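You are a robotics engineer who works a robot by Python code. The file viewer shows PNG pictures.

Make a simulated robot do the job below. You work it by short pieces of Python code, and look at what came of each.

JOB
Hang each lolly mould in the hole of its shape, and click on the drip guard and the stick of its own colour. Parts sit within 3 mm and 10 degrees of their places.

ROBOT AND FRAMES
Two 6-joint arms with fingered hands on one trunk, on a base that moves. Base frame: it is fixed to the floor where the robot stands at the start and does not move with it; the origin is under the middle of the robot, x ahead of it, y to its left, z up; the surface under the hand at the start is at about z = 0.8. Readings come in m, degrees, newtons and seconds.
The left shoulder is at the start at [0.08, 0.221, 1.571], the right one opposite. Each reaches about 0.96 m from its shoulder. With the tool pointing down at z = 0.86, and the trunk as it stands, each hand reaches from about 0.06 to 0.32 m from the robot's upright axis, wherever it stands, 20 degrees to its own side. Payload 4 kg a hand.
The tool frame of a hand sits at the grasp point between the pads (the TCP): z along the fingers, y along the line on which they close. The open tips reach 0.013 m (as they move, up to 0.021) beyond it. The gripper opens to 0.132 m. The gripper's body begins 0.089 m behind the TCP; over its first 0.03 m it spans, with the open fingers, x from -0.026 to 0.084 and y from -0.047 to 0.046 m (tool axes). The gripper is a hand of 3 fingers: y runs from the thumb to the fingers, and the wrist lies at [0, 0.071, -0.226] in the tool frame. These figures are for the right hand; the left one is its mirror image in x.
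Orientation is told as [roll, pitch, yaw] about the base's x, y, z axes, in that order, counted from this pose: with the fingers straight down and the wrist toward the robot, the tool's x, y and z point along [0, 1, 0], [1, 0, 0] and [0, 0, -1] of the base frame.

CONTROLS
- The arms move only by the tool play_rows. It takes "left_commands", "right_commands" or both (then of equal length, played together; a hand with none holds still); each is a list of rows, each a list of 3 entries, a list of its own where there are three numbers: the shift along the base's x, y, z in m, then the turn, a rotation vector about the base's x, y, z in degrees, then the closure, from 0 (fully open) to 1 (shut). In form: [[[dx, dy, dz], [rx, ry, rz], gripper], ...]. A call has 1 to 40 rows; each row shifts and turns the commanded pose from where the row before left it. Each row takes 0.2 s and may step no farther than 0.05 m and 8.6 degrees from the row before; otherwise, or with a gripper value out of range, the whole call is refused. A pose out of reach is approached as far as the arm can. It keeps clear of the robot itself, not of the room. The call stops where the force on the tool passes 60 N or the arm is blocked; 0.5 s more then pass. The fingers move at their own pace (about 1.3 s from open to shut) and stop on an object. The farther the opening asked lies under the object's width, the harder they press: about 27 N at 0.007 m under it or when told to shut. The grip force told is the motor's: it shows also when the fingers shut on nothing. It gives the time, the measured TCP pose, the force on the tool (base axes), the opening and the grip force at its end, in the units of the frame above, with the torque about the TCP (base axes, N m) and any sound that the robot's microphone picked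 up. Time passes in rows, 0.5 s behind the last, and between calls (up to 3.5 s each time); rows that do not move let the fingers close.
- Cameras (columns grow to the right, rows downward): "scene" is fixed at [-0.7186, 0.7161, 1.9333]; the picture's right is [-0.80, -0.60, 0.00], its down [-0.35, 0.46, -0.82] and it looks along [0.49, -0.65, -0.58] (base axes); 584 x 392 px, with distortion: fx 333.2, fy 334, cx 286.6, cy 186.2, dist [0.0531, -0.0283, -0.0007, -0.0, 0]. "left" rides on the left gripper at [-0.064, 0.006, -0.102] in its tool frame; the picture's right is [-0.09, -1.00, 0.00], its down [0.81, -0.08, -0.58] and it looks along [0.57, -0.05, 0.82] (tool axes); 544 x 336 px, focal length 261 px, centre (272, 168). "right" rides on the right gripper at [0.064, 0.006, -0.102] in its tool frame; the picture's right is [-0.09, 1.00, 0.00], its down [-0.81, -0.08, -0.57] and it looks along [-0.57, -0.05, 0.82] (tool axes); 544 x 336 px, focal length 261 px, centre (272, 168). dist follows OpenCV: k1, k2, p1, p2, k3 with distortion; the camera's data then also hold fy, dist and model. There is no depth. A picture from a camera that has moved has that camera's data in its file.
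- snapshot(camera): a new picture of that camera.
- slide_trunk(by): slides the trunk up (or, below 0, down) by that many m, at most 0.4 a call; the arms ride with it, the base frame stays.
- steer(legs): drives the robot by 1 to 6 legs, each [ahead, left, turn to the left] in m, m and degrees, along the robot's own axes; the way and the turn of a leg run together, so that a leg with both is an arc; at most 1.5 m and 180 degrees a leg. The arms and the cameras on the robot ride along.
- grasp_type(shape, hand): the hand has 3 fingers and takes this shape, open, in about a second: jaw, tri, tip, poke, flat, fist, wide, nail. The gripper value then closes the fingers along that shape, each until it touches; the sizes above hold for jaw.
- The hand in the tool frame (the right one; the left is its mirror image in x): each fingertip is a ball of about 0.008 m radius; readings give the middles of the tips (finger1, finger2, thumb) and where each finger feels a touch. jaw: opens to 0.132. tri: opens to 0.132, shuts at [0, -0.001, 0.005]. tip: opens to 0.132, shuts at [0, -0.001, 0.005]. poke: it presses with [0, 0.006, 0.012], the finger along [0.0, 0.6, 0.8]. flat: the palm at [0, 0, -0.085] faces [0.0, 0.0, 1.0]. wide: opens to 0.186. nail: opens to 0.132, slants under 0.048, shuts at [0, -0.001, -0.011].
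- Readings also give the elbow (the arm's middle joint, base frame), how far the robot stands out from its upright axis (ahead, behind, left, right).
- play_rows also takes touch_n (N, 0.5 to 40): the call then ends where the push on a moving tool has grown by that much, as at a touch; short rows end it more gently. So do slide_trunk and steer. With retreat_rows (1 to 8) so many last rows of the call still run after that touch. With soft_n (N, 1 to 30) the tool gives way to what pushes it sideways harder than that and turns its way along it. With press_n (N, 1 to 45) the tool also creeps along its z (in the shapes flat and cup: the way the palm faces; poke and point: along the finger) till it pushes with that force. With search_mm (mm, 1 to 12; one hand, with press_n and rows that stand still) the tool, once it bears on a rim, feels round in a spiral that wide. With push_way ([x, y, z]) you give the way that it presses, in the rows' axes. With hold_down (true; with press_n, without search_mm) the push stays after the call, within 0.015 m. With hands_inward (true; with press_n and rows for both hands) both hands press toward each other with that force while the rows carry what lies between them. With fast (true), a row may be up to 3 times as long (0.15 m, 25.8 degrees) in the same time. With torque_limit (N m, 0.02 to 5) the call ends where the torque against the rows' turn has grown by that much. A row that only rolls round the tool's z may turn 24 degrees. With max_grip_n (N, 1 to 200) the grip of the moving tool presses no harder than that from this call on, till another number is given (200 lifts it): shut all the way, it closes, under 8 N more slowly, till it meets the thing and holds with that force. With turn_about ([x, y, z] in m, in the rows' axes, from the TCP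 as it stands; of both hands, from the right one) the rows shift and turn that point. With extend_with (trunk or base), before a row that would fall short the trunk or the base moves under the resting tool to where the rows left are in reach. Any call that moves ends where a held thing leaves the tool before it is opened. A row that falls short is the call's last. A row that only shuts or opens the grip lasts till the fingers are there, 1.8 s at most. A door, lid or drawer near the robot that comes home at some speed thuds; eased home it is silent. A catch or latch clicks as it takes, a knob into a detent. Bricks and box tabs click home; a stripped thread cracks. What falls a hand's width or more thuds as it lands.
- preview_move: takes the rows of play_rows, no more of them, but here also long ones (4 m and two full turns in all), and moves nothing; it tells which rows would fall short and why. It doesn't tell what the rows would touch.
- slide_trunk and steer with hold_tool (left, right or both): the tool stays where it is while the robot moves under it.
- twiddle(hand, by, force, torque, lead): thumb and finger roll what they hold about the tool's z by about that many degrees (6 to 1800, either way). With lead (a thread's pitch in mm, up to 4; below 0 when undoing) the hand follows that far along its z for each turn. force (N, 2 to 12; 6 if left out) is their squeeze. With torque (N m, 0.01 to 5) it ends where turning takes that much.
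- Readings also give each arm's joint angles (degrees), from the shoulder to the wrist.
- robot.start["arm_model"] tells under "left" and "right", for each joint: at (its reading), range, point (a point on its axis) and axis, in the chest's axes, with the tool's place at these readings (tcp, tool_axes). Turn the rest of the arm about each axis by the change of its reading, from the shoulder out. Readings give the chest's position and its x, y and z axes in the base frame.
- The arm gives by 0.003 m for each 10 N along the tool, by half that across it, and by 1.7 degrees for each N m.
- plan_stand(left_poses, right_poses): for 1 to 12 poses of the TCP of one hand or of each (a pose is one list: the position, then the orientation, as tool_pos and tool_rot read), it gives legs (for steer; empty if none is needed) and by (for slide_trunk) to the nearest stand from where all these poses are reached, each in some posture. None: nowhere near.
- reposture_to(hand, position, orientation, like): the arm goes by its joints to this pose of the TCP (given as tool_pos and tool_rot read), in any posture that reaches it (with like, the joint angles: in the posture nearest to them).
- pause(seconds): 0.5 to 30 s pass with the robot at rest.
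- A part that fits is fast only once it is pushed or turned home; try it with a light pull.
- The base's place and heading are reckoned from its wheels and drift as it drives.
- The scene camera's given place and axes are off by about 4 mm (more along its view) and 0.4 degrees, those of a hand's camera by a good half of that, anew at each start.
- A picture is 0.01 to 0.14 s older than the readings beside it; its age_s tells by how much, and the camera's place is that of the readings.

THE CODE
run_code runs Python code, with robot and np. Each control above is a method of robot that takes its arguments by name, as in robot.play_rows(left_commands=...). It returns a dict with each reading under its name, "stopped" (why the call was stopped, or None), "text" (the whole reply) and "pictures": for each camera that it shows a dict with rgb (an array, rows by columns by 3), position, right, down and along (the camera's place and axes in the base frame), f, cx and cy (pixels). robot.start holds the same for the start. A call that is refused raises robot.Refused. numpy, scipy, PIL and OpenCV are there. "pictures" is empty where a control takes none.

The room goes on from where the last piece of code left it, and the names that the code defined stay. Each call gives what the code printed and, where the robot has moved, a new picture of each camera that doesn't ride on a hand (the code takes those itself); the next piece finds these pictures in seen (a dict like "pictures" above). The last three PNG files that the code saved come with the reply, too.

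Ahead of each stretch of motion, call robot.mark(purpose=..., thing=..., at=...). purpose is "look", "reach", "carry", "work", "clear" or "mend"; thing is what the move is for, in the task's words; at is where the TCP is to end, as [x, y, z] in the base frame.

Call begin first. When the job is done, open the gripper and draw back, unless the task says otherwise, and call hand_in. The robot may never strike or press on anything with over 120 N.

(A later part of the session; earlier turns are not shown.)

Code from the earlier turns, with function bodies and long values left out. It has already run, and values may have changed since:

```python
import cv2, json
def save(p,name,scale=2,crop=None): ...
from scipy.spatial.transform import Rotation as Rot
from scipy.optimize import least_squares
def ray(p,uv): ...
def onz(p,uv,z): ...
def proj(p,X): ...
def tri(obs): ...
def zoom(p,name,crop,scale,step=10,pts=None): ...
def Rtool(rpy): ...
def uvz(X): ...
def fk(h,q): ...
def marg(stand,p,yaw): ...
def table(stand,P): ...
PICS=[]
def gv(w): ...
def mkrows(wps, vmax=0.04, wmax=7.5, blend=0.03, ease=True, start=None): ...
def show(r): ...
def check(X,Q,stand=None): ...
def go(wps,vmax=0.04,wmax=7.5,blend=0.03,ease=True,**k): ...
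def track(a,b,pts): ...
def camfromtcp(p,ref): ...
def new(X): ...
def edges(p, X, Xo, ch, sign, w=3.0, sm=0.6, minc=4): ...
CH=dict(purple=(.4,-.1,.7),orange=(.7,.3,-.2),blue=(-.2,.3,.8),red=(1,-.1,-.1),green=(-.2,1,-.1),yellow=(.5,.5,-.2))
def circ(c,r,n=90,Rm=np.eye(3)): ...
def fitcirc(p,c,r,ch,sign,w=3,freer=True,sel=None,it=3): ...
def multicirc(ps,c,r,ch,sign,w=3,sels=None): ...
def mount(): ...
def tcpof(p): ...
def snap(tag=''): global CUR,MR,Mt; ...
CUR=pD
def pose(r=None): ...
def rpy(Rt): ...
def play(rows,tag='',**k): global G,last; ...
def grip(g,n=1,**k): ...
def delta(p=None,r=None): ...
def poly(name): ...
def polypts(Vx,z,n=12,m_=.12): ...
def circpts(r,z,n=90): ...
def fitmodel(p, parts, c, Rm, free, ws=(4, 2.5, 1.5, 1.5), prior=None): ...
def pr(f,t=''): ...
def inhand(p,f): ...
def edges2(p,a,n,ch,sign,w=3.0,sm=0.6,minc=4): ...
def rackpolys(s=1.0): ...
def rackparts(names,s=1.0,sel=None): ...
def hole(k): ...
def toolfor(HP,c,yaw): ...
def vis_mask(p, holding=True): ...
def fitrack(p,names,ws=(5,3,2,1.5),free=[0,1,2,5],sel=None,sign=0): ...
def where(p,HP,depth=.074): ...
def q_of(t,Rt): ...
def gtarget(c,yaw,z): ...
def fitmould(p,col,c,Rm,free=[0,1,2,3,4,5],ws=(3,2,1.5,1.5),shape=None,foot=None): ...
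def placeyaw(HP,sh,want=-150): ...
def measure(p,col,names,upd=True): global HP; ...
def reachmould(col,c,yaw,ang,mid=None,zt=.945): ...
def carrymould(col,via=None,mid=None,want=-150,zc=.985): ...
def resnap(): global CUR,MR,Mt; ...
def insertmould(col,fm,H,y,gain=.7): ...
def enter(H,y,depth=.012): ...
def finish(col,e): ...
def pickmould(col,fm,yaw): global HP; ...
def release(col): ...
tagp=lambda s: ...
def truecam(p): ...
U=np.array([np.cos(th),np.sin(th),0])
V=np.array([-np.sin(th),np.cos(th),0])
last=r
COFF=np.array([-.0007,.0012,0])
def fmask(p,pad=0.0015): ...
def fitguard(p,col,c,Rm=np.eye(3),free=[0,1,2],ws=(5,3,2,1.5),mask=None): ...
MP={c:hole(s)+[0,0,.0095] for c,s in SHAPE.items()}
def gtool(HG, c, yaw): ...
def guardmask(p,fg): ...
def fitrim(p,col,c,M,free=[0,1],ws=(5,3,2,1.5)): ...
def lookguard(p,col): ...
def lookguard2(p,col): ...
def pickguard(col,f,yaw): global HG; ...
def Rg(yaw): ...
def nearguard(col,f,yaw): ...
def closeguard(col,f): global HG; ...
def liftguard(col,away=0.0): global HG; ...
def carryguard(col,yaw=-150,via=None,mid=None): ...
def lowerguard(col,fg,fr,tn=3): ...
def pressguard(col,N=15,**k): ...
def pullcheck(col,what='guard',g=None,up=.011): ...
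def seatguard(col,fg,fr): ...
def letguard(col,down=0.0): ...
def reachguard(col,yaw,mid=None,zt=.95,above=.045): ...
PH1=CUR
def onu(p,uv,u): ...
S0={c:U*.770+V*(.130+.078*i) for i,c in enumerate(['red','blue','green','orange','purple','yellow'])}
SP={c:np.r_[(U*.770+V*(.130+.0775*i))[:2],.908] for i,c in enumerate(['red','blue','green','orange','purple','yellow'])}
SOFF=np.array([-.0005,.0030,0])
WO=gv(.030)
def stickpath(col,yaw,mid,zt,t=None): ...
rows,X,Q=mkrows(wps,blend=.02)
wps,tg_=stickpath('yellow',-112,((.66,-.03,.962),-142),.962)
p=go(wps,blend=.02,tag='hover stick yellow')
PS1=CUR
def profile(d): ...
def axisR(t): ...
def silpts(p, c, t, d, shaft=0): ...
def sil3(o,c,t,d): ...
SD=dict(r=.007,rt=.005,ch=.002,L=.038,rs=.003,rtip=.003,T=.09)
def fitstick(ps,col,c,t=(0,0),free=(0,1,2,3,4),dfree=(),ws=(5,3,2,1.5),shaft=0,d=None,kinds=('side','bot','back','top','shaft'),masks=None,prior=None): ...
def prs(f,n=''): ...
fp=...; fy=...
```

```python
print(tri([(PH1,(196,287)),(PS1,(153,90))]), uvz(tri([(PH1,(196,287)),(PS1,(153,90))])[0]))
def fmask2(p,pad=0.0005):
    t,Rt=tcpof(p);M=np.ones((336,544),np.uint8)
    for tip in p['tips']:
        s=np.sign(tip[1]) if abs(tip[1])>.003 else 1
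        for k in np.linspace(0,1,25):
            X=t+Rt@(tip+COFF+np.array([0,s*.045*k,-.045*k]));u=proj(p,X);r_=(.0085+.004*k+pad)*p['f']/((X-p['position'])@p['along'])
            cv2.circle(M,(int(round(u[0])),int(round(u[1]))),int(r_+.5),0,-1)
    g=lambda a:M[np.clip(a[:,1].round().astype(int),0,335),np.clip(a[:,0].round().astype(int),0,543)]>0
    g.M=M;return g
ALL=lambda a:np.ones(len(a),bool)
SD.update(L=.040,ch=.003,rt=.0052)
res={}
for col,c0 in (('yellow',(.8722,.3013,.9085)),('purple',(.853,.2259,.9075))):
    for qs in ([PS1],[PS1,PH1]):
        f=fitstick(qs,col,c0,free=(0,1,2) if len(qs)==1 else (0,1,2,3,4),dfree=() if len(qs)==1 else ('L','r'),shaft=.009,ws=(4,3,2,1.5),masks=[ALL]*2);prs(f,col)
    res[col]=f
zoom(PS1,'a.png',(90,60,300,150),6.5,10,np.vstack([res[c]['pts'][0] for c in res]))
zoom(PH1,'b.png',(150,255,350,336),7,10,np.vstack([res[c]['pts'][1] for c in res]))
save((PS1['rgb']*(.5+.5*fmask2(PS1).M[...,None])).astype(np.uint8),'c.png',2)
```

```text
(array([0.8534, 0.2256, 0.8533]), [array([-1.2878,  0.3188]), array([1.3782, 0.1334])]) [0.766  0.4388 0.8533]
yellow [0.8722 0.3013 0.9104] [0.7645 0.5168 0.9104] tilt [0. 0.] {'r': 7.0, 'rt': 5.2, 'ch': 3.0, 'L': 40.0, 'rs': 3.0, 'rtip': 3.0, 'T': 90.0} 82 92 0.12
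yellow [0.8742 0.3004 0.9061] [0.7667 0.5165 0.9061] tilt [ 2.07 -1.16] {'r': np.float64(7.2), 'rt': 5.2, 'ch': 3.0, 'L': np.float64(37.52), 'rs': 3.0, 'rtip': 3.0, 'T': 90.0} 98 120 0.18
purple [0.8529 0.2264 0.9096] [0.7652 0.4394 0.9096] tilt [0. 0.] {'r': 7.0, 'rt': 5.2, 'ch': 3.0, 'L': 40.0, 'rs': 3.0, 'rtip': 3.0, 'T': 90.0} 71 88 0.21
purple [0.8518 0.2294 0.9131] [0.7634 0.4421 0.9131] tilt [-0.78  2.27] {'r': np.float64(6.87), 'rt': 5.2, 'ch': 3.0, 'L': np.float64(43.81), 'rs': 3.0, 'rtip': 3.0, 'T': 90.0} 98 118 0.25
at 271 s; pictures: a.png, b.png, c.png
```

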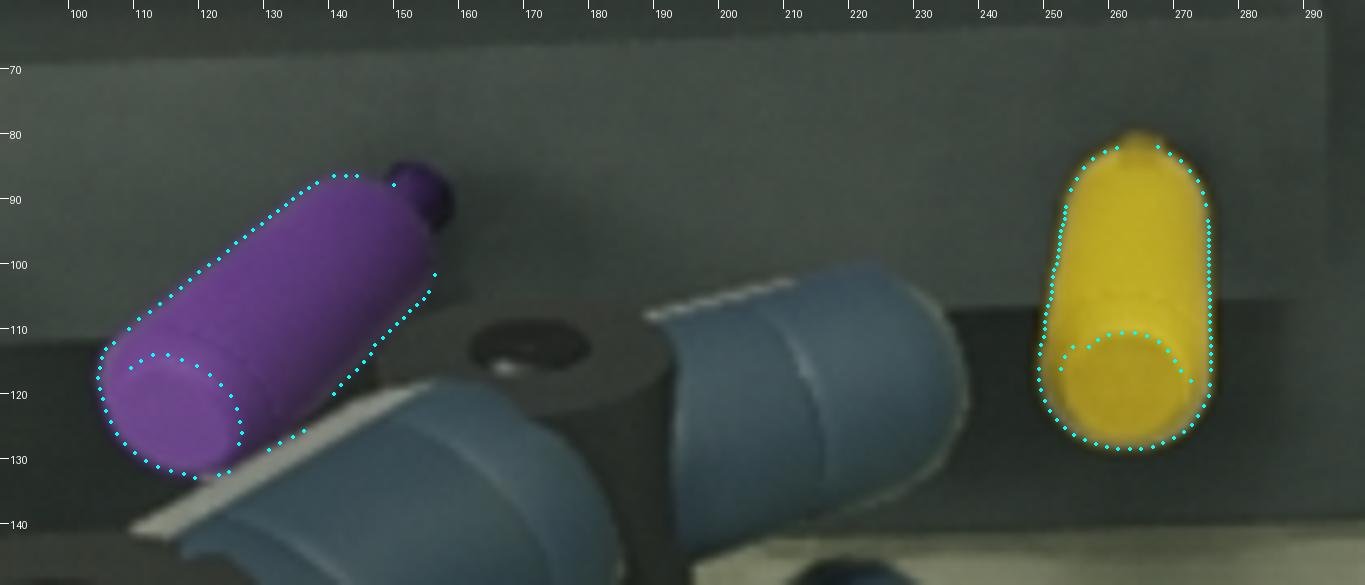

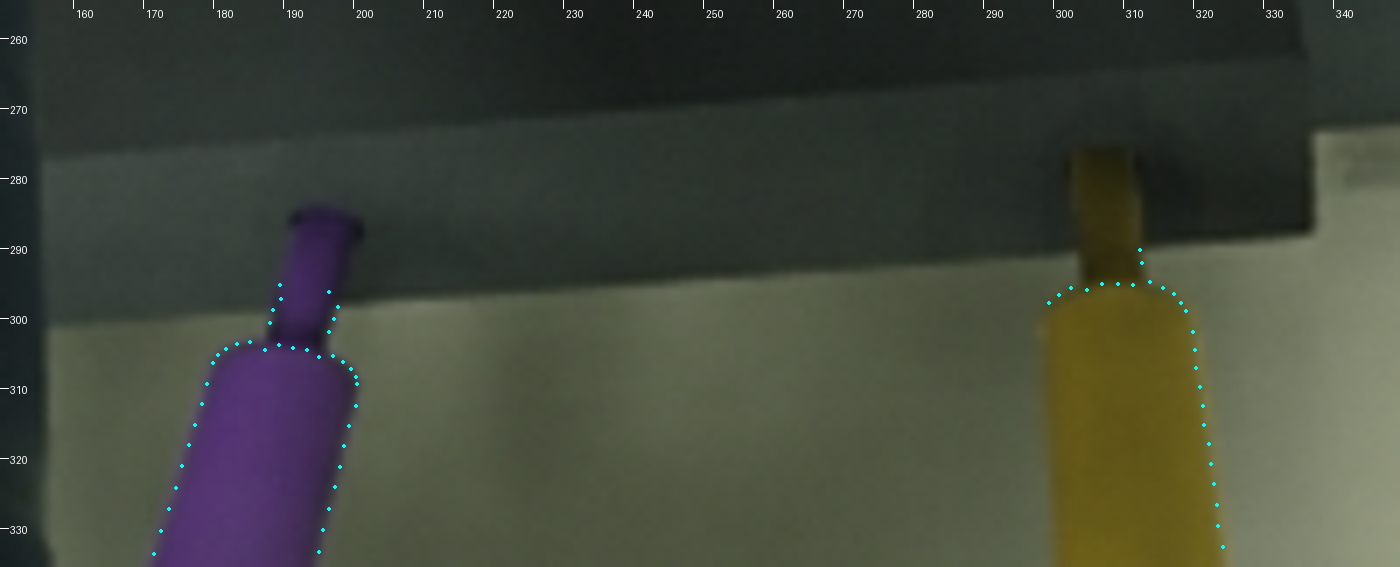

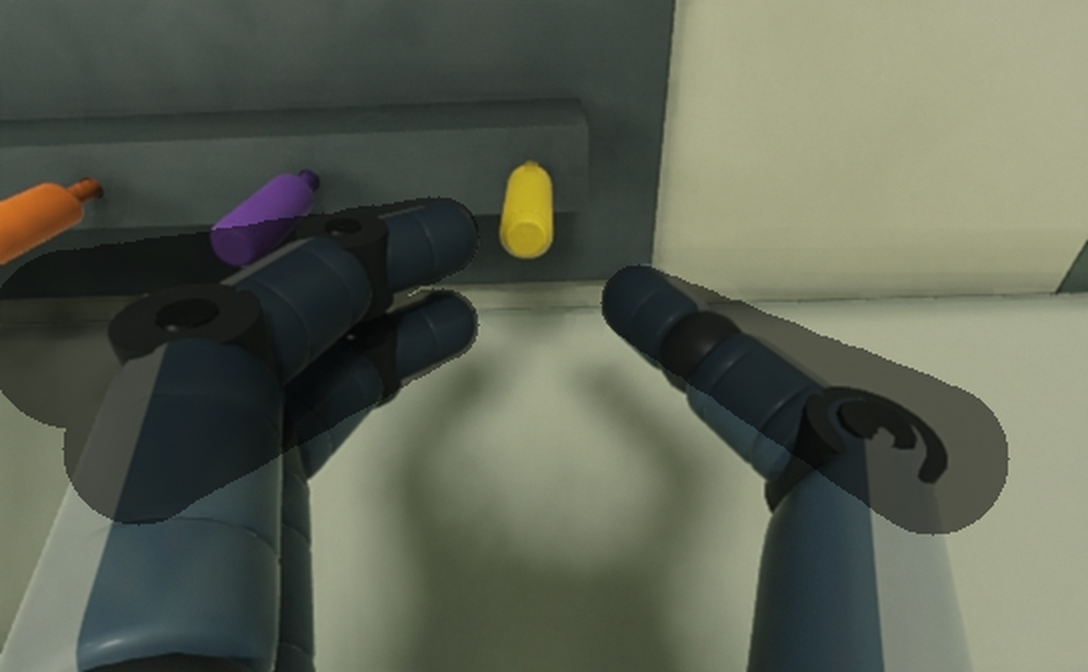

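```python
def instick(p,f):
    t,Rt=tcpof(p);n=axisR(f['t'])[:,2];return Rt.T@(f['c']-t),Rt.T@n
def nearstick(col,c,yaw,w=gv(.022)):
    Rt=Rtool([0,0,yaw]);tg_=np.array(c)-Rt@(SOFF+[0,0,-.009])
    p=go([(tg_+[0,0,.018],Rt,WO),(tg_,Rt,w)],vmax=.009,blend=.002,ease=False,tag='near stick '+col)
    f=fitstick([p],col,c,free=(0,1,2),ws=(6,4,2,1.5),masks=[fmask2(p)]);prs(f);print('in hand',instick(p,f)[0],last['left_fingertips'],last.get('left_touch'))
    zoom(p,'a.png',(190,60,340,190),8,10,f['pts'][0]);return f
f=nearstick('yellow',(.873,.301,.909),-112)
```

```text
t 272.1 stop None pos [0.8747, 0.3031, 0.9004] rot [0.0, 0.0, -111.8] F [0.7, 0.2, 0.4] T [0.01, 0.0, -0.01] w 0.0215 gf 0.0
  >> left joints allow a turn about the tool's z of: [40.0, -20.0]
   cam-tcp [0.8742 0.3037 0.9007] [  -0.03    0.11 -111.82]
 [0.8733 0.3023 0.9098] [0.7653 0.5181 0.9098] tilt [0. 0.] {'r': 7.0, 'rt': 5.2, 'ch': 3.0, 'L': 40.0, 'rs': 3.0, 'rtip': 3.0, 'T': 90.0} 76 87 0.17
in hand [-0.0004  0.0016 -0.0092] [[-0.0122, 0.0168, 0.0047], [0.012, 0.017, 0.0045], [0.0003, -0.0173, 0.0028]] None
at 272 s; pictures: scene, a.png
```

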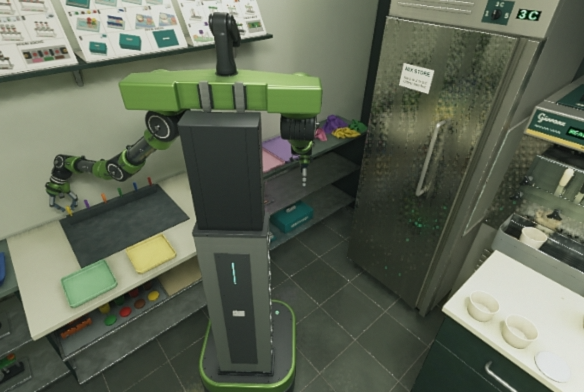

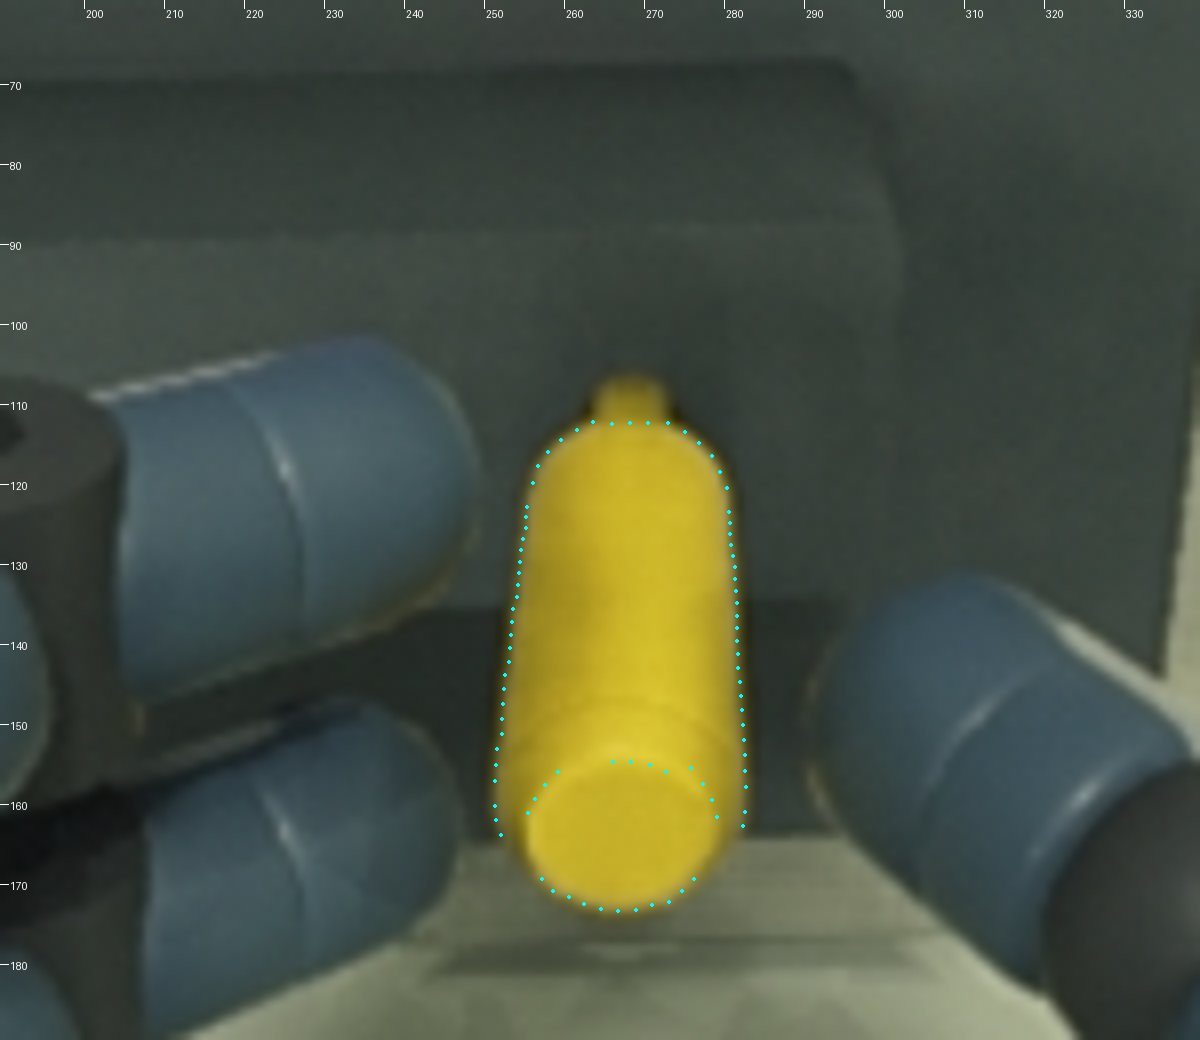

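```python
SOFF=np.array([-.0005,.0040,0]);SW=gv(.005)
def closestick(col,f):
    t,Rt=pose();e=instick(CUR,f)[0];d=Rt@np.r_[(e-SOFF)[:2]*.85,0];d[2]=0
    if np.linalg.norm(d)<.0005:d*=0
    p=play([[d.tolist(),[0,0,0],gv(.014)],[[0,0,0],[0,0,0],SW],[[0,0,0],[0,0,0],SW],[[0,0,0],[0,0,0],SW]],max_grip_n=12,tag='grip stick '+col)
    t,Rt=pose();f=fitstick([p],col,t+Rt@(SOFF+[0,0,e[2]]),free=(0,1,2),ws=(4,3,2,1.5),masks=[fmask2(p)]);prs(f);print('in hand',instick(p,f)[0],last['left_fingertips'],last.get('left_touch'))
    zoom(p,'a.png',(190,60,340,190),8,10,f['pts'][0]);return f
f=closestick('yellow',f)
```

```text
t 274.0 stop None pos [0.8752, 0.3053, 0.8989] rot [0.0, -0.1, -111.7] F [-1.0, -0.4, 0.1] T [-0.03, 0.01, 0.02] w 0.0075 gf 10.1
  >> left joints allow a turn about the tool's z of: [40.0, -20.0]
   cam-tcp [0.876  0.306  0.9001] [  -0.18   -0.   -111.72]
 [0.8744 0.3026 0.9079] [0.7663 0.5186 0.9079] tilt [0. 0.] {'r': 7.0, 'rt': 5.2, 'ch': 3.0, 'L': 40.0, 'rs': 3.0, 'rtip': 3.0, 'T': 90.0} 22 27 0.2
in hand [-0.0002  0.0037 -0.0078] [[-0.0119, 0.0099, 0.0046], [0.0122, 0.0097, 0.0047], [-0.0008, -0.0097, 0.0023]] [[-0.0065, 0.0075, 0.0035], [0.0066, 0.0066, 0.004], [0.0005, -0.0033, 0.0035]]
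at 274 s; pictures: scene, a.png
```

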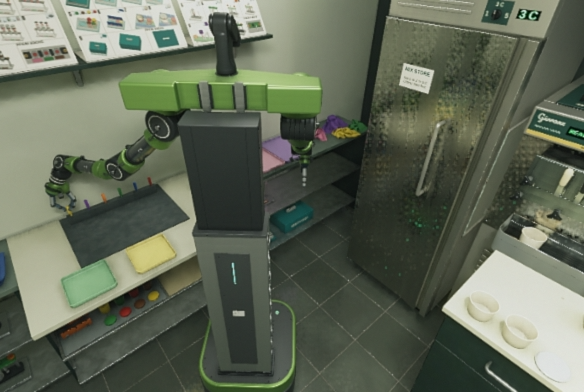

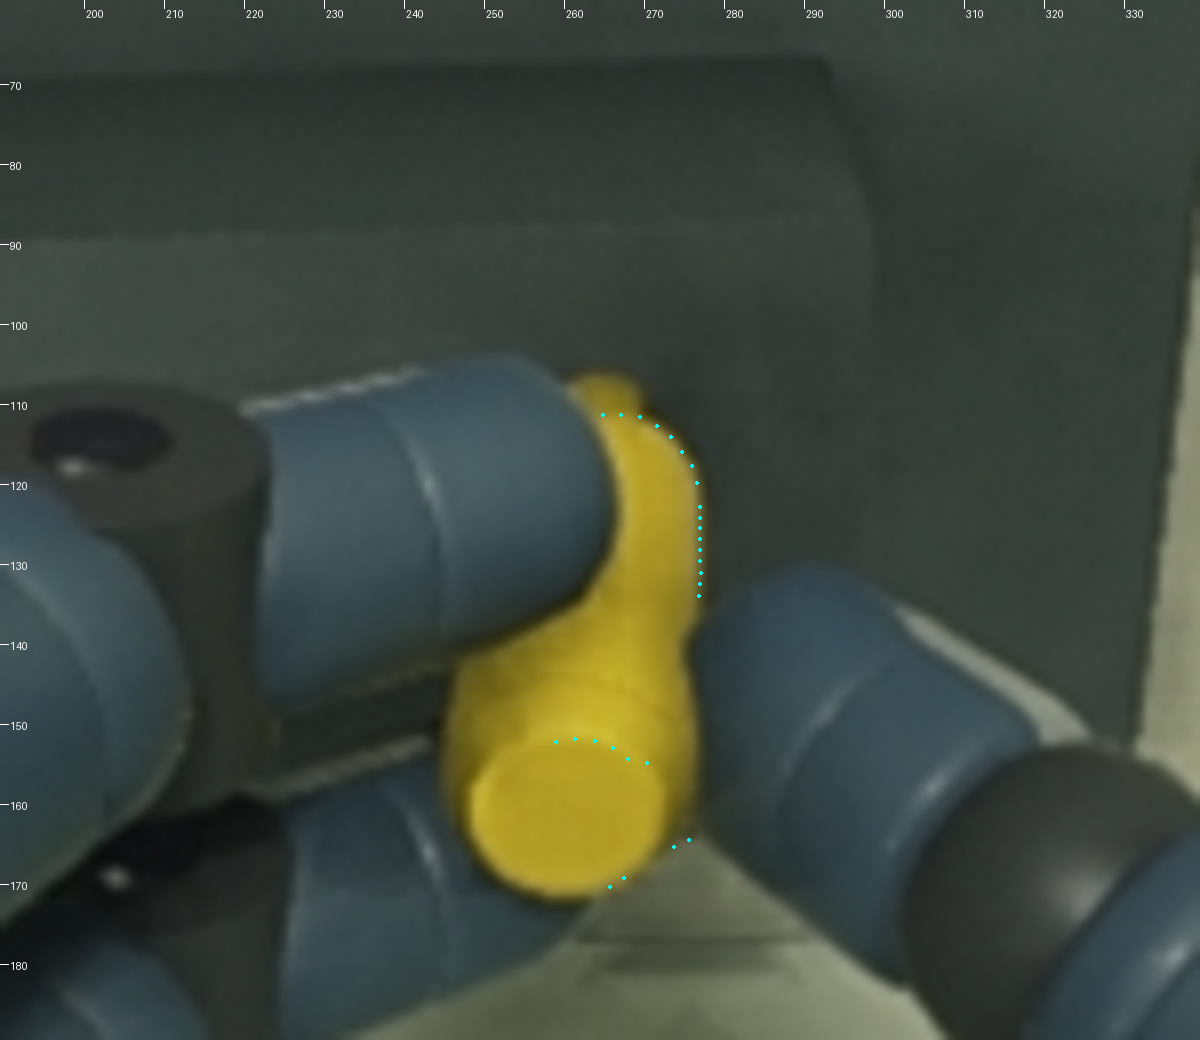

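```python
def liftstick(col,up=.058):
    robot.mark(purpose='carry',thing=col+' stick',at=[*MP[col][:2],.943])
    t,Rt=pose()
    p=go([(t+[0,0,up],None,SW)],vmax=.014,tag='lift stick '+col);print(last['left_fingertips'],last.get('left_touch'));return p
PG=CUR
p=liftstick('yellow')
zoom(p,'a.png',(190,50,340,190),8,10)
```

```text
t 276.4 stop None pos [0.8757, 0.306, 0.9589] rot [0.0, -0.1, -111.8] F [-0.2, 0.8, 0.0] T [0.0, 0.0, -0.01] w 0.0062 gf 4.0
  >> left joints allow a turn about the tool's z of: [40.0, -40.0]
   cam-tcp [0.8761 0.3056 0.9594] [  -0.03    0.02 -111.82]
[[-0.0116, 0.0117, 0.005], [0.0119, 0.0096, 0.0052], [-0.0008, -0.0097, 0.0023]] [[-0.0054, 0.0078, 0.0056], [0.0058, 0.0068, 0.0052], [-0.0004, -0.0025, 0.0037]]
at 276 s; pictures: scene, a.png
```

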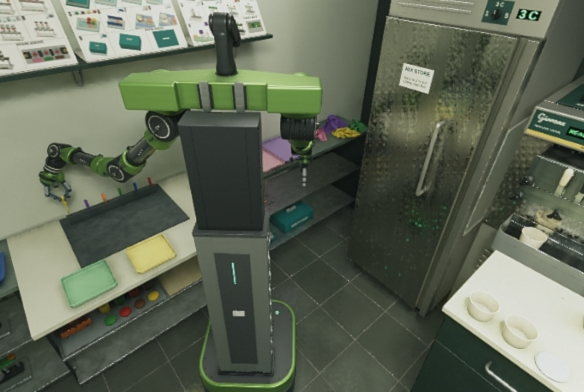

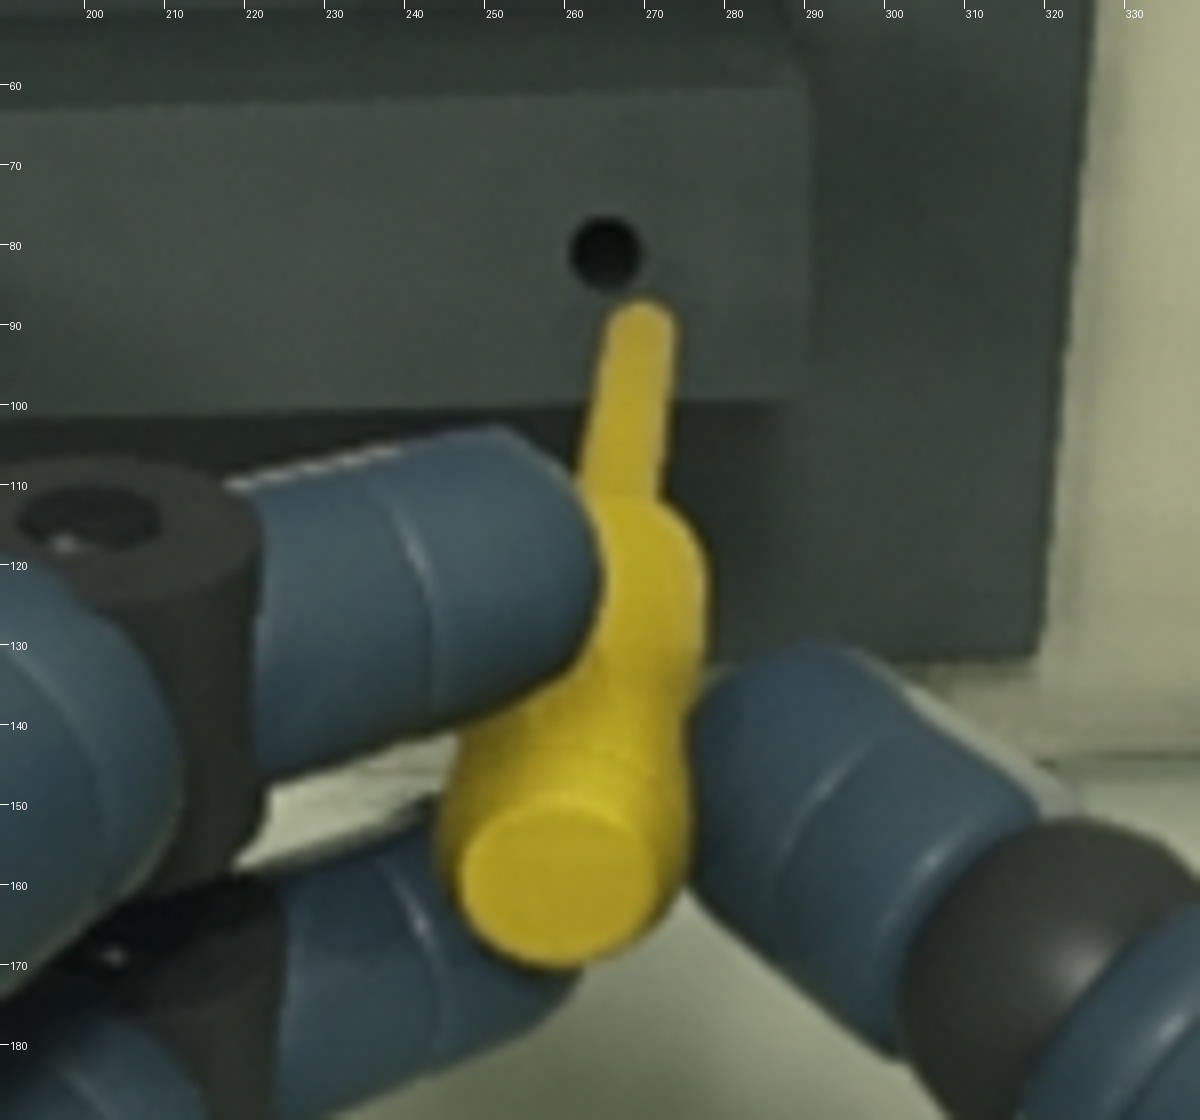

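```python
PL=CUR;p=snap('stick held')
_sp=silpts
def silpts(p,c,t,d,shaft=0):
    out=_sp(p,c,t,d,min(shaft,d['T']-d['L']-.003) if shaft else 0)
    if shaft>.03:
        Rm=axisR(t);cam=Rm.T@(p['position']-c);ph=np.arctan2(cam[1],cam[0])
        for a in np.linspace(-1.1,1.1,9): out.append(('tip',ph+a,0,np.array([np.cos(ph+a),np.sin(ph+a),0]),np.array([-np.sin(ph+a),np.cos(ph+a),0])))
    for a in np.linspace(1.5,2*np.pi-1.5,14):
        Rm=axisR(t);cam=Rm.T@(p['position']-c);ph=np.arctan2(cam[1],cam[0])
    return out
def heldmask(p):
    t,Rt=tcpof(p);M=np.ones((336,544),np.uint8)
    for tip in (p['tips'][0],p['tips'][2]):
        s=np.sign(tip[1])
        for k in np.linspace(0,1,25):
            X=t+Rt@(tip+COFF+np.array([0,s*.03*k,-.03*k]));u=proj(p,X);r_=(.0085)*p['f']/((X-p['position'])@p['along'])
            cv2.circle(M,(int(round(u[0])),int(round(u[1]))),int(r_+.5),0,-1)
    g=lambda a:M[np.clip(a[:,1].round().astype(int),0,335),np.clip(a[:,0].round().astype(int),0,543)]>0
    g.M=M;return g
KA=('side','bot','back','top','shaft','tip')
for q in (PL,p):
    t,Rt=tcpof(q);c0=t+Rt@np.array([-.0008,.0045,-.008]);n0=Rt@np.array([0,.05,-1])
    f=fitstick([q],'yellow',c0,n0[:2],free=(0,1,2,3,4),dfree=('T',),shaft=.06,ws=(5,3,2,1.5),masks=[heldmask(q)],kinds=KA,d=dict(SD,T=.094));prs(f);print(instick(q,f))
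    print('tip in hand',Rt.T@(f['c']-axisR(f['t'])[:,2]*f['d']['T']-t))
zoom(p,'a.png',(220,70,310,180),11,10,f['pts'][0])
sc=robot.snapshot(camera='scene')['pictures']['scene'];zoom(sc,'b.png',(30,160,110,240),12,10)
print(proj(sc,f['c']),proj(sc,f['c']-[0,0,.09]))
```

```text
[0.872  0.3018 0.9691] [0.7642 0.5172 0.9691] tilt [-2.08 -1.79] {'r': 7.0, 'rt': 5.2, 'ch': 3.0, 'L': 40.0, 'rs': 3.0, 'rtip': 3.0, 'T': np.float64(94.16)} 107 118 0.19
(array([-0.0023,  0.0051, -0.0097]), array([-0.0226,  0.042 , -0.9989]))
tip in hand [-0.0002  0.0011  0.0844]
 [0.8726 0.3015 0.9683] [0.7648 0.5171 0.9683] tilt [-1.36 -2.19] {'r': 7.0, 'rt': 5.2, 'ch': 3.0, 'L': 40.0, 'rs': 3.0, 'rtip': 3.0, 'T': np.float64(91.1)} 107 113 0.19
(array([-0.0017,  0.0051, -0.009 ]), array([-0.0084,  0.0438, -0.999 ]))
tip in hand [-0.001   0.0012  0.082 ]
[ 73.1288 195.0977] [ 79.9269 209.8038]
at 276 s; pictures: a.png, b.png
```

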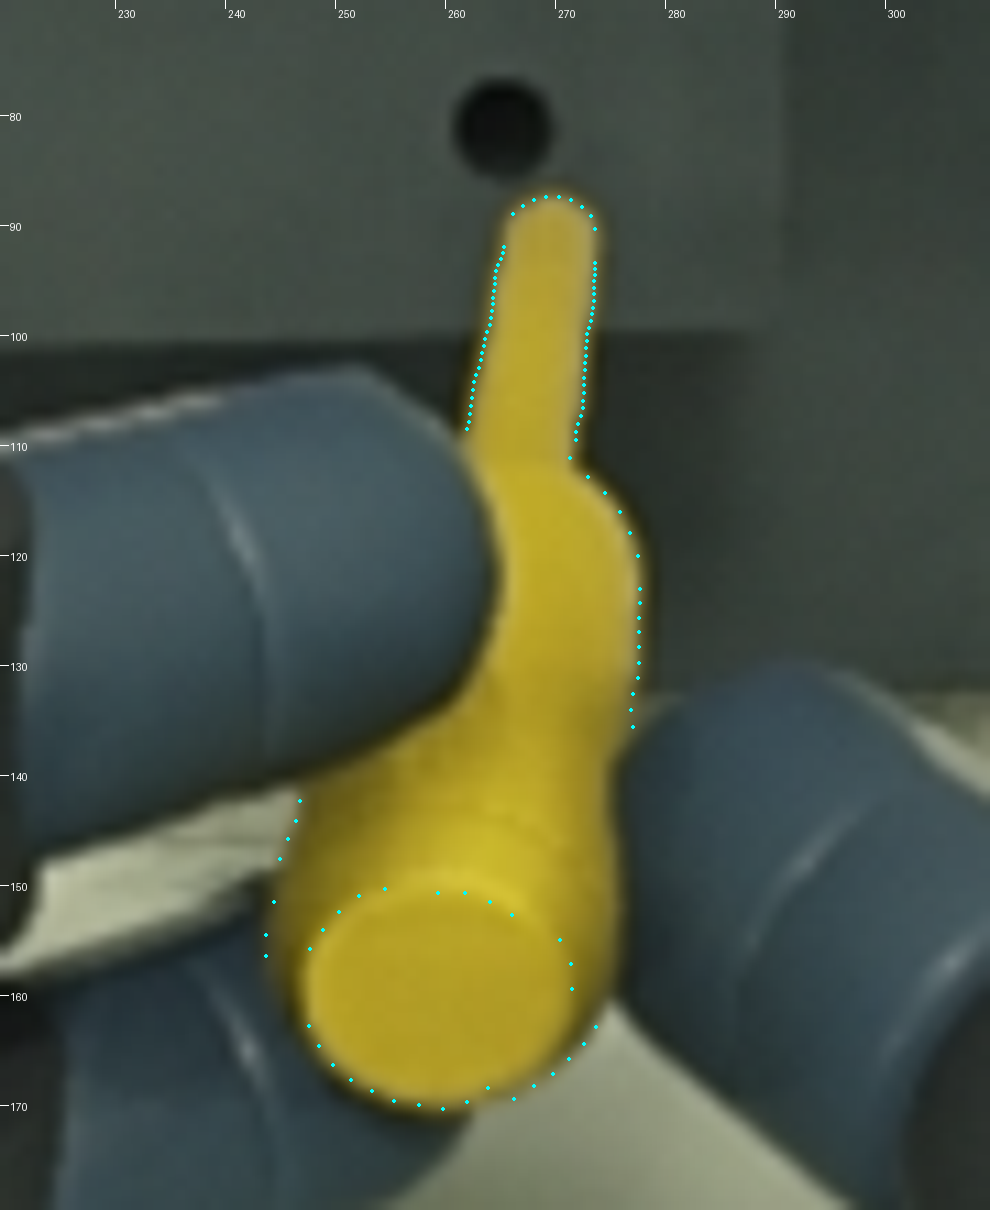

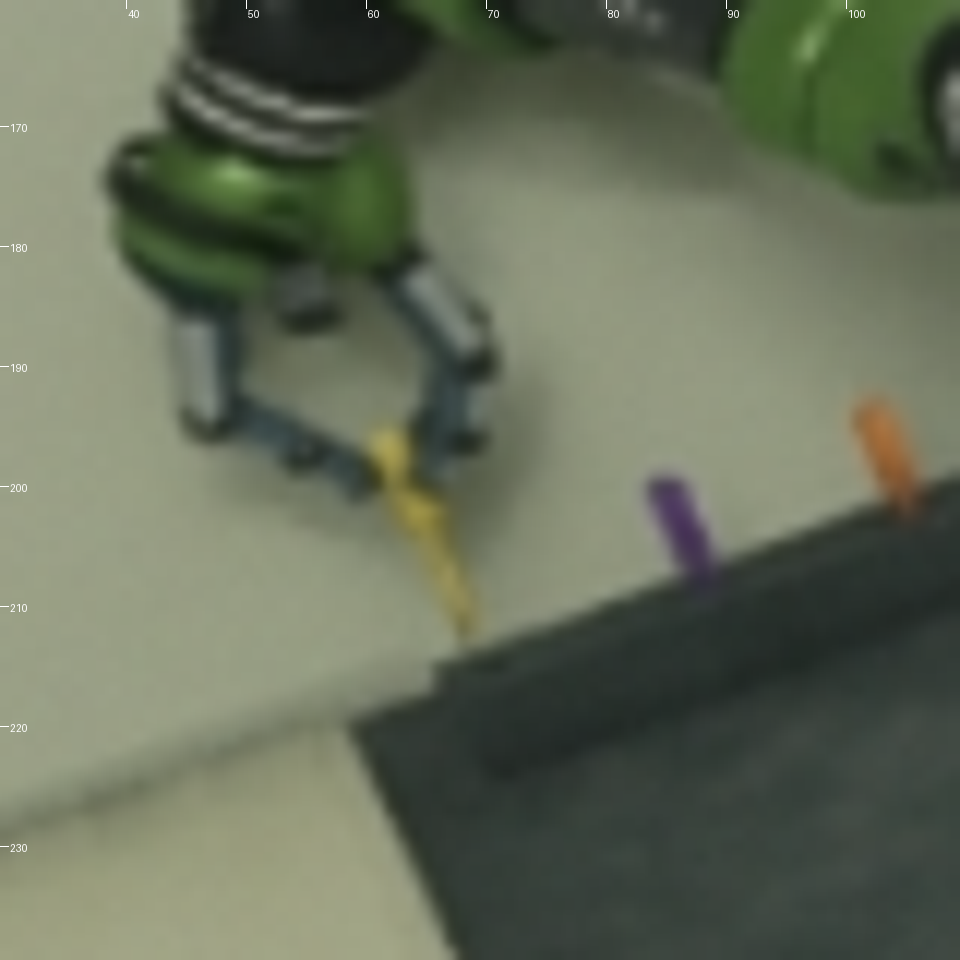

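```python
SD['T']=.095
def fitheld(p,col,HS=None,ws=(4,3,2,1.5),T=None):
    t,Rt=tcpof(p);T=T or SD['T']
    top,n=HS if HS is not None else (np.array([-.0008,.0045,-.008]),np.array([0,.02,-1]))
    n0=Rt@n
    f=fitstick([p],col,t+Rt@top,n0[:2]/n0[2],free=(0,1,2,3,4),shaft=.06,ws=ws,masks=[heldmask(p)],kinds=KA,d=dict(SD,T=T))
    f['HS']=instick(p,f);f['tip']=f['c']-axisR(f['t'])[:,2]*T;f['tiph']=Rt.T@(f['tip']-t)
    print('stick top',(f['HS'][0]*1000).round(1),'lean',np.degrees(f['HS'][1][:2]).round(1),'tip',(f['tiph']*1000).round(1),'world tilt',np.degrees(f['t']).round(1),f['n'],f['N']);return f
def stool(HS,tip,yaw):
    Rt=Rtool([0,0,yaw]);n=Rt@HS[1];ax=np.cross(n,[0,0,1]);Rt=Rot.from_rotvec(ax).as_matrix()@Rt
    return np.array(tip)-Rt@(HS[0]-HS[1]*SD['T']),Rt
HUBZ=.9115
def carrywps(col,HS,yaw,mid,zc=1.025,h=.014):
    tp,Rt=stool(HS,np.r_[MP[col][:2],HUBZ+h],yaw);t,Ra=pose()
    Rv=lambda y:stool(HS,[0,0,0],y)[1]
    y0=rpy(Ra)[2];y0=y0-360 if y0>0 else y0
    a=t-U*.035;a[2]=zc-.005
    return [(a,Rv(y0-8),SW)]+([(np.r_[mid[0],zc],Rv(mid[1]),SW)] if mid else [])+[(np.r_[tp[:2],zc+.003],Rt,SW),(tp,Rt,SW)]
fs=[fitheld(q,'yellow') for q in (PL,CUR)]
HS=tuple(np.mean([f['HS'][i] for f in fs],0) for i in (0,1))
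for yaw in (-155,-165,-175):
  for mid in (((.66,-.03),-150),((.66,-.03),-160),((.7,0),-150)):
    wps=carrywps('yellow',HS,yaw,mid);rows,X,Q=mkrows(wps,blend=.02);print(yaw,mid,check(X,Q),len(rows))
```

```text
stick top [-2.5  5.  -9.9] lean [-1.5  2.4] tip [ 0.   1.1 85. ] world tilt [-2.2 -1.7] 108 120
stick top [-2.4  5.1 -9.8] lean [-1.5  2.4] tip [ 0.   1.1 85. ] world tilt [-2.2 -1.7] 109 120
-155 ((0.66, -0.03), -150) 2.1870534222314006 24
-155 ((0.66, -0.03), -160) 2.906285471432895 24
-155 ((0.7, 0), -150) 2.59063714261805 24
-165 ((0.66, -0.03), -150) 5.96271127391168 24
-165 ((0.66, -0.03), -160) 7.1552972829559565 24
-165 ((0.7, 0), -150) 6.673048543292509 24
-175 ((0.66, -0.03), -150) 9.001884536600684 24
-175 ((0.66, -0.03), -160) 10.700150187417918 24
-175 ((0.7, 0), -150) 10.09704817427945 24
at 276 s; pictures: none, as the robot has not moved
```

```python
def fithub(p,col,M,c=None):
    c=MP[col]+[0,0,.0035] if c is None else c
    f=fitguard(p,col,c,free=[0,1],ws=(8,5,3,2,1.5),mask=M)
    return f
def stickmask(p,f):
    hm=fmask2(p,.001).M.copy()
    for X,r in [(f['c']-axisR(f['t'])[:,2]*k,.007 if k<.04 else .003) for k in np.linspace(0,f['d']['T'],60)]:
        u=proj(p,X);cv2.circle(hm,(int(round(u[0])),int(round(u[1]))),int(r*p['f']/((X-p['position'])@p['along'])+2.5),0,-1)
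    return lambda a:hm[np.clip(a[:,1].round().astype(int),0,335),np.clip(a[:,0].round().astype(int),0,543)]>0
def lookstick(p,col,HS,crop=(205,35,335,135),sc=10):
    fs=fitheld(p,col,HS);M=stickmask(p,fs);fh=fithub(p,col,M);f3=fitguard(p,col,fh['c'],ws=(2,1.5),mask=M);pr(fh,'guard');pr(f3,'guard3')
    print('   guard-nominal',((fh['c']-MP[col])*1000).round(1),' tip-hub',((fs['tip']-fh['c']-[0,0,.010])*1000).round(1))
    q=dict(p);q['rgb']=(255*(p['rgb']/255.)**.75).astype(np.uint8)
    zoom(q,'a.png',crop,sc,10,np.vstack([fs['pts'][0],fh['pts']]));zoom(q,'b.png',crop,sc,10);return fs,fh
wps=carrywps('yellow',HS,-170,((.66,-.03),-158))
p=go(wps,blend=.02,tag='stick over yellow');print(last['left_fingertips'],last.get('left_touch'))
fs,fh=lookstick(p,'yellow',HS)
```

```text
t 282.8 stop None pos [0.5016, -0.4129, 1.0078] rot [-1.6, -2.5, -170.0] F [0.6, 0.2, -0.1] T [-0.01, -0.01, 0.01] w 0.0052 gf 2.8
  >> left joints allow a turn about the tool's z of: [60.0, -20.0]
   cam-tcp [ 0.4999 -0.413   1.0087] [  -1.45   -2.58 -170.03]
[[-0.0123, 0.0099, 0.0053], [0.0119, 0.0096, 0.0052], [0.0005, -0.0106, 0.0044]] [[-0.006, 0.0072, 0.005], [0.0056, 0.0077, 0.0049], [-0.0006, -0.0036, 0.0037]]
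stick top [-0.4  5.2 -7. ] lean [-0.7  3.3] tip [ 0.9 -0.3 87.9] world tilt [-0.6 -0.8] 100 116
guard [ 0.4933 -0.412   0.9016] yaw 0.00 tilt [0. 0.] {'hole': np.float64(0.0)} 77 / 108 0.29
guard3 [ 0.4935 -0.4124  0.8994] yaw 0.00 tilt [0. 0.] {'hole': np.float64(0.0)} 84 / 103 0.21
   guard-nominal [-2.  -0.2  3.5]  tip-hub [ 2.7 -0.3  9.3]
at 283 s; pictures: scene, a.png, b.png
```

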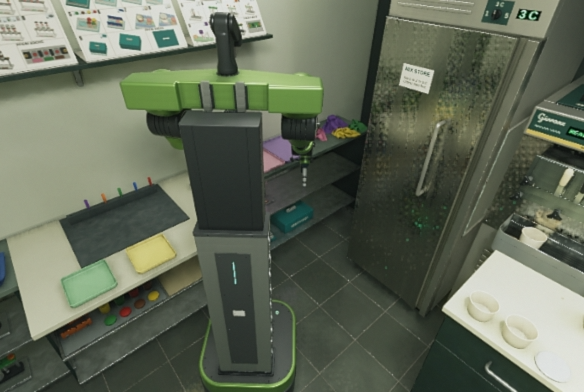

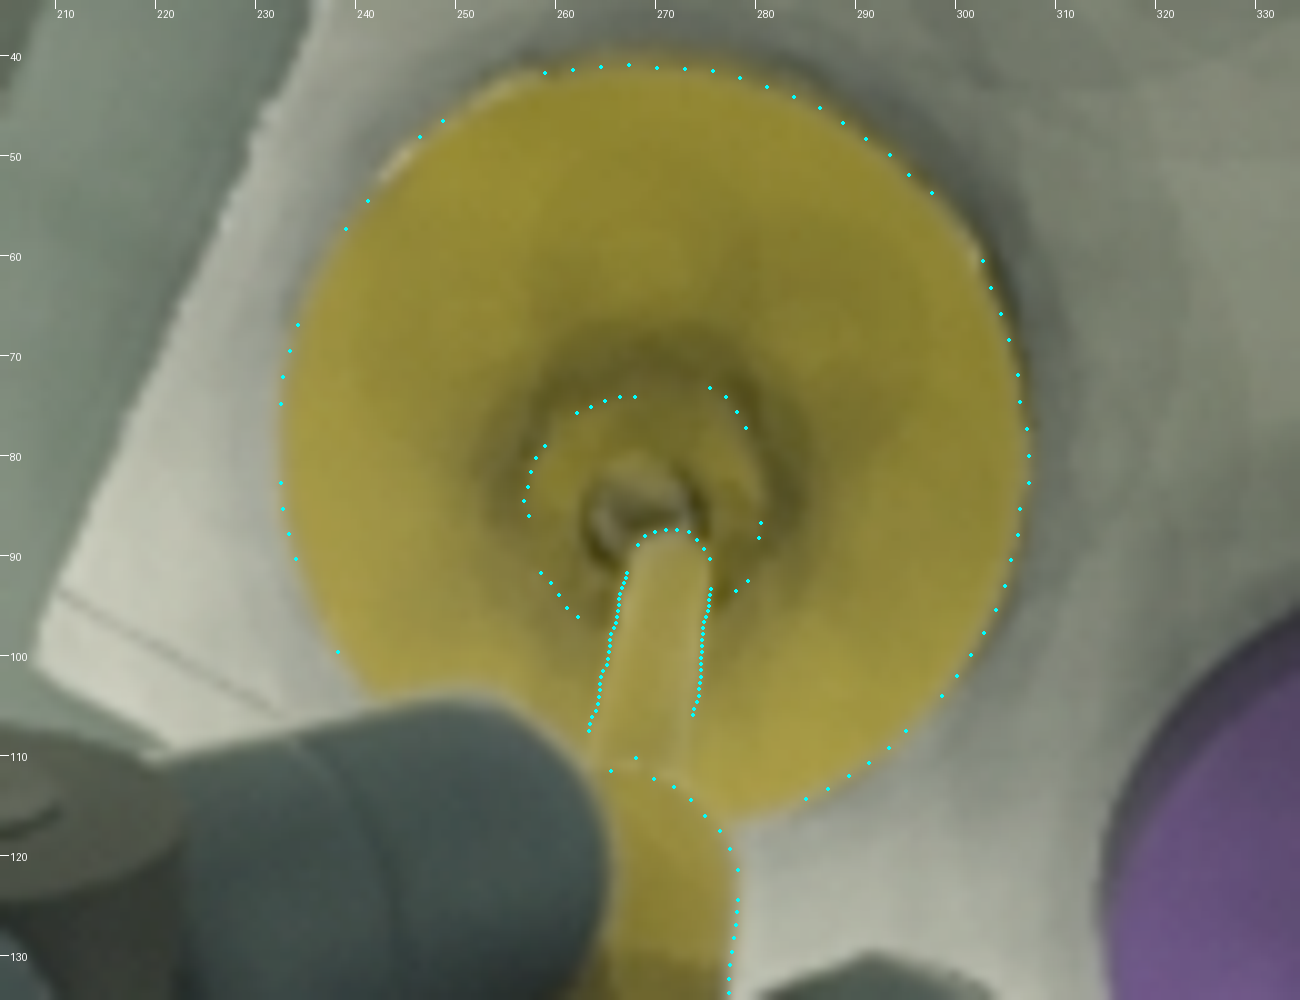

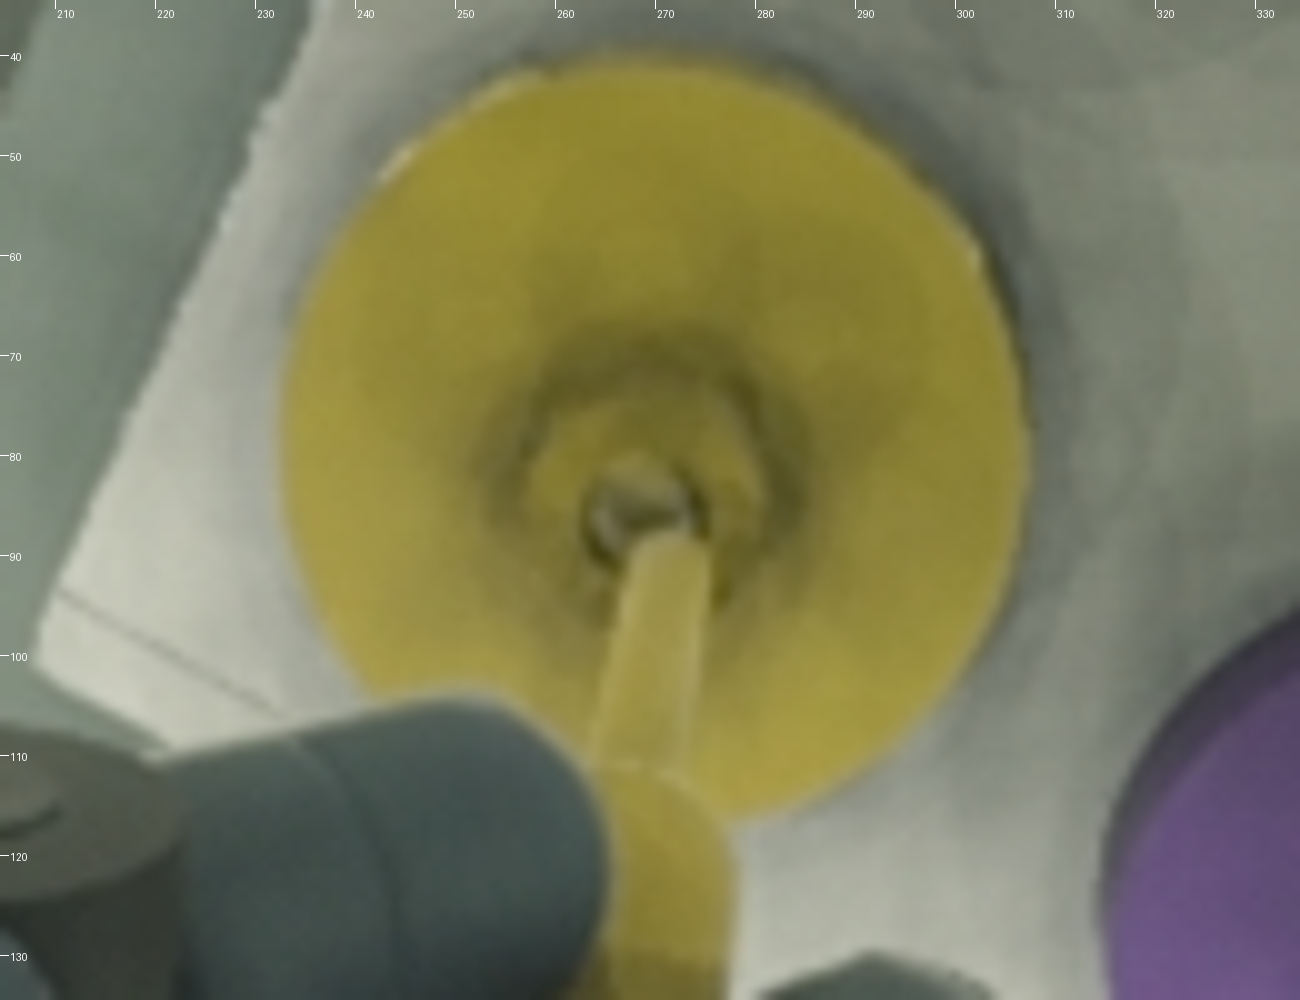

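```python
PA=CUR;fsA,fhA=fs,fh
def tiperr(p,fs,fh,zh=.0865):
    # tip on its ray at the known depth in the hand; error to the hub's top centre
    t,Rt=tcpof(p);cam=p['position'];d=fs['tip']-cam;k=(zh-Rt[:,2]@(cam-t))/(Rt[:,2]@d);tip=cam+d*k
    return fh['c']+[0,0,.010]-tip
e=tiperr(CUR,fs,fh);print(e*1000)
d=np.r_[e[:2]*.9,0];dz=e[2]+.003
p=play([[(d+[0,0,dz*.4]).tolist(),[0,0,0],SW],[[0,0,dz*.35],[0,0,0],SW],[[0,0,dz*.25],[0,0,0],SW]],touch_n=1.5,tag='stick near yellow')
fs,fh=lookstick(p,'yellow',fs['HS']);print(tiperr(p,fs,fh)*1000)
```

```text
[ -2.692   -0.1433 -10.6647]
t 283.9 stop None pos [0.4977, -0.4146, 1.0026] rot [-1.5, -2.5, -170.0] F [-0.2, -0.2, 0.5] T [-0.01, 0.0, 0.01] w 0.0037 gf 0.4
  >> left joints allow a turn about the tool's z of: [60.0, -20.0]
   cam-tcp [ 0.4972 -0.4134  1.001 ] [  -1.45   -2.5  -170.05]
stick top [-0.3  5.3 -6.6] lean [-0.   3.1] tip [-0.3  0.2 88.3] world tilt [-0.3 -1.5] 112 126
guard [ 0.4944 -0.4109  0.9016] yaw 0.00 tilt [0. 0.] {'hole': np.float64(-1.01)} 61 / 120 0.28
guard3 [ 0.4946 -0.4118  0.8976] yaw 0.00 tilt [0. 0.] {'hole': np.float64(-1.29)} 101 / 115 0.24
   guard-nominal [-1.   0.9  3.5]  tip-hub [-1.6 -0.8  1.2]
[ 1.682   0.2463 -3.031 ]
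at 284 s; pictures: scene, a.png, b.png
```

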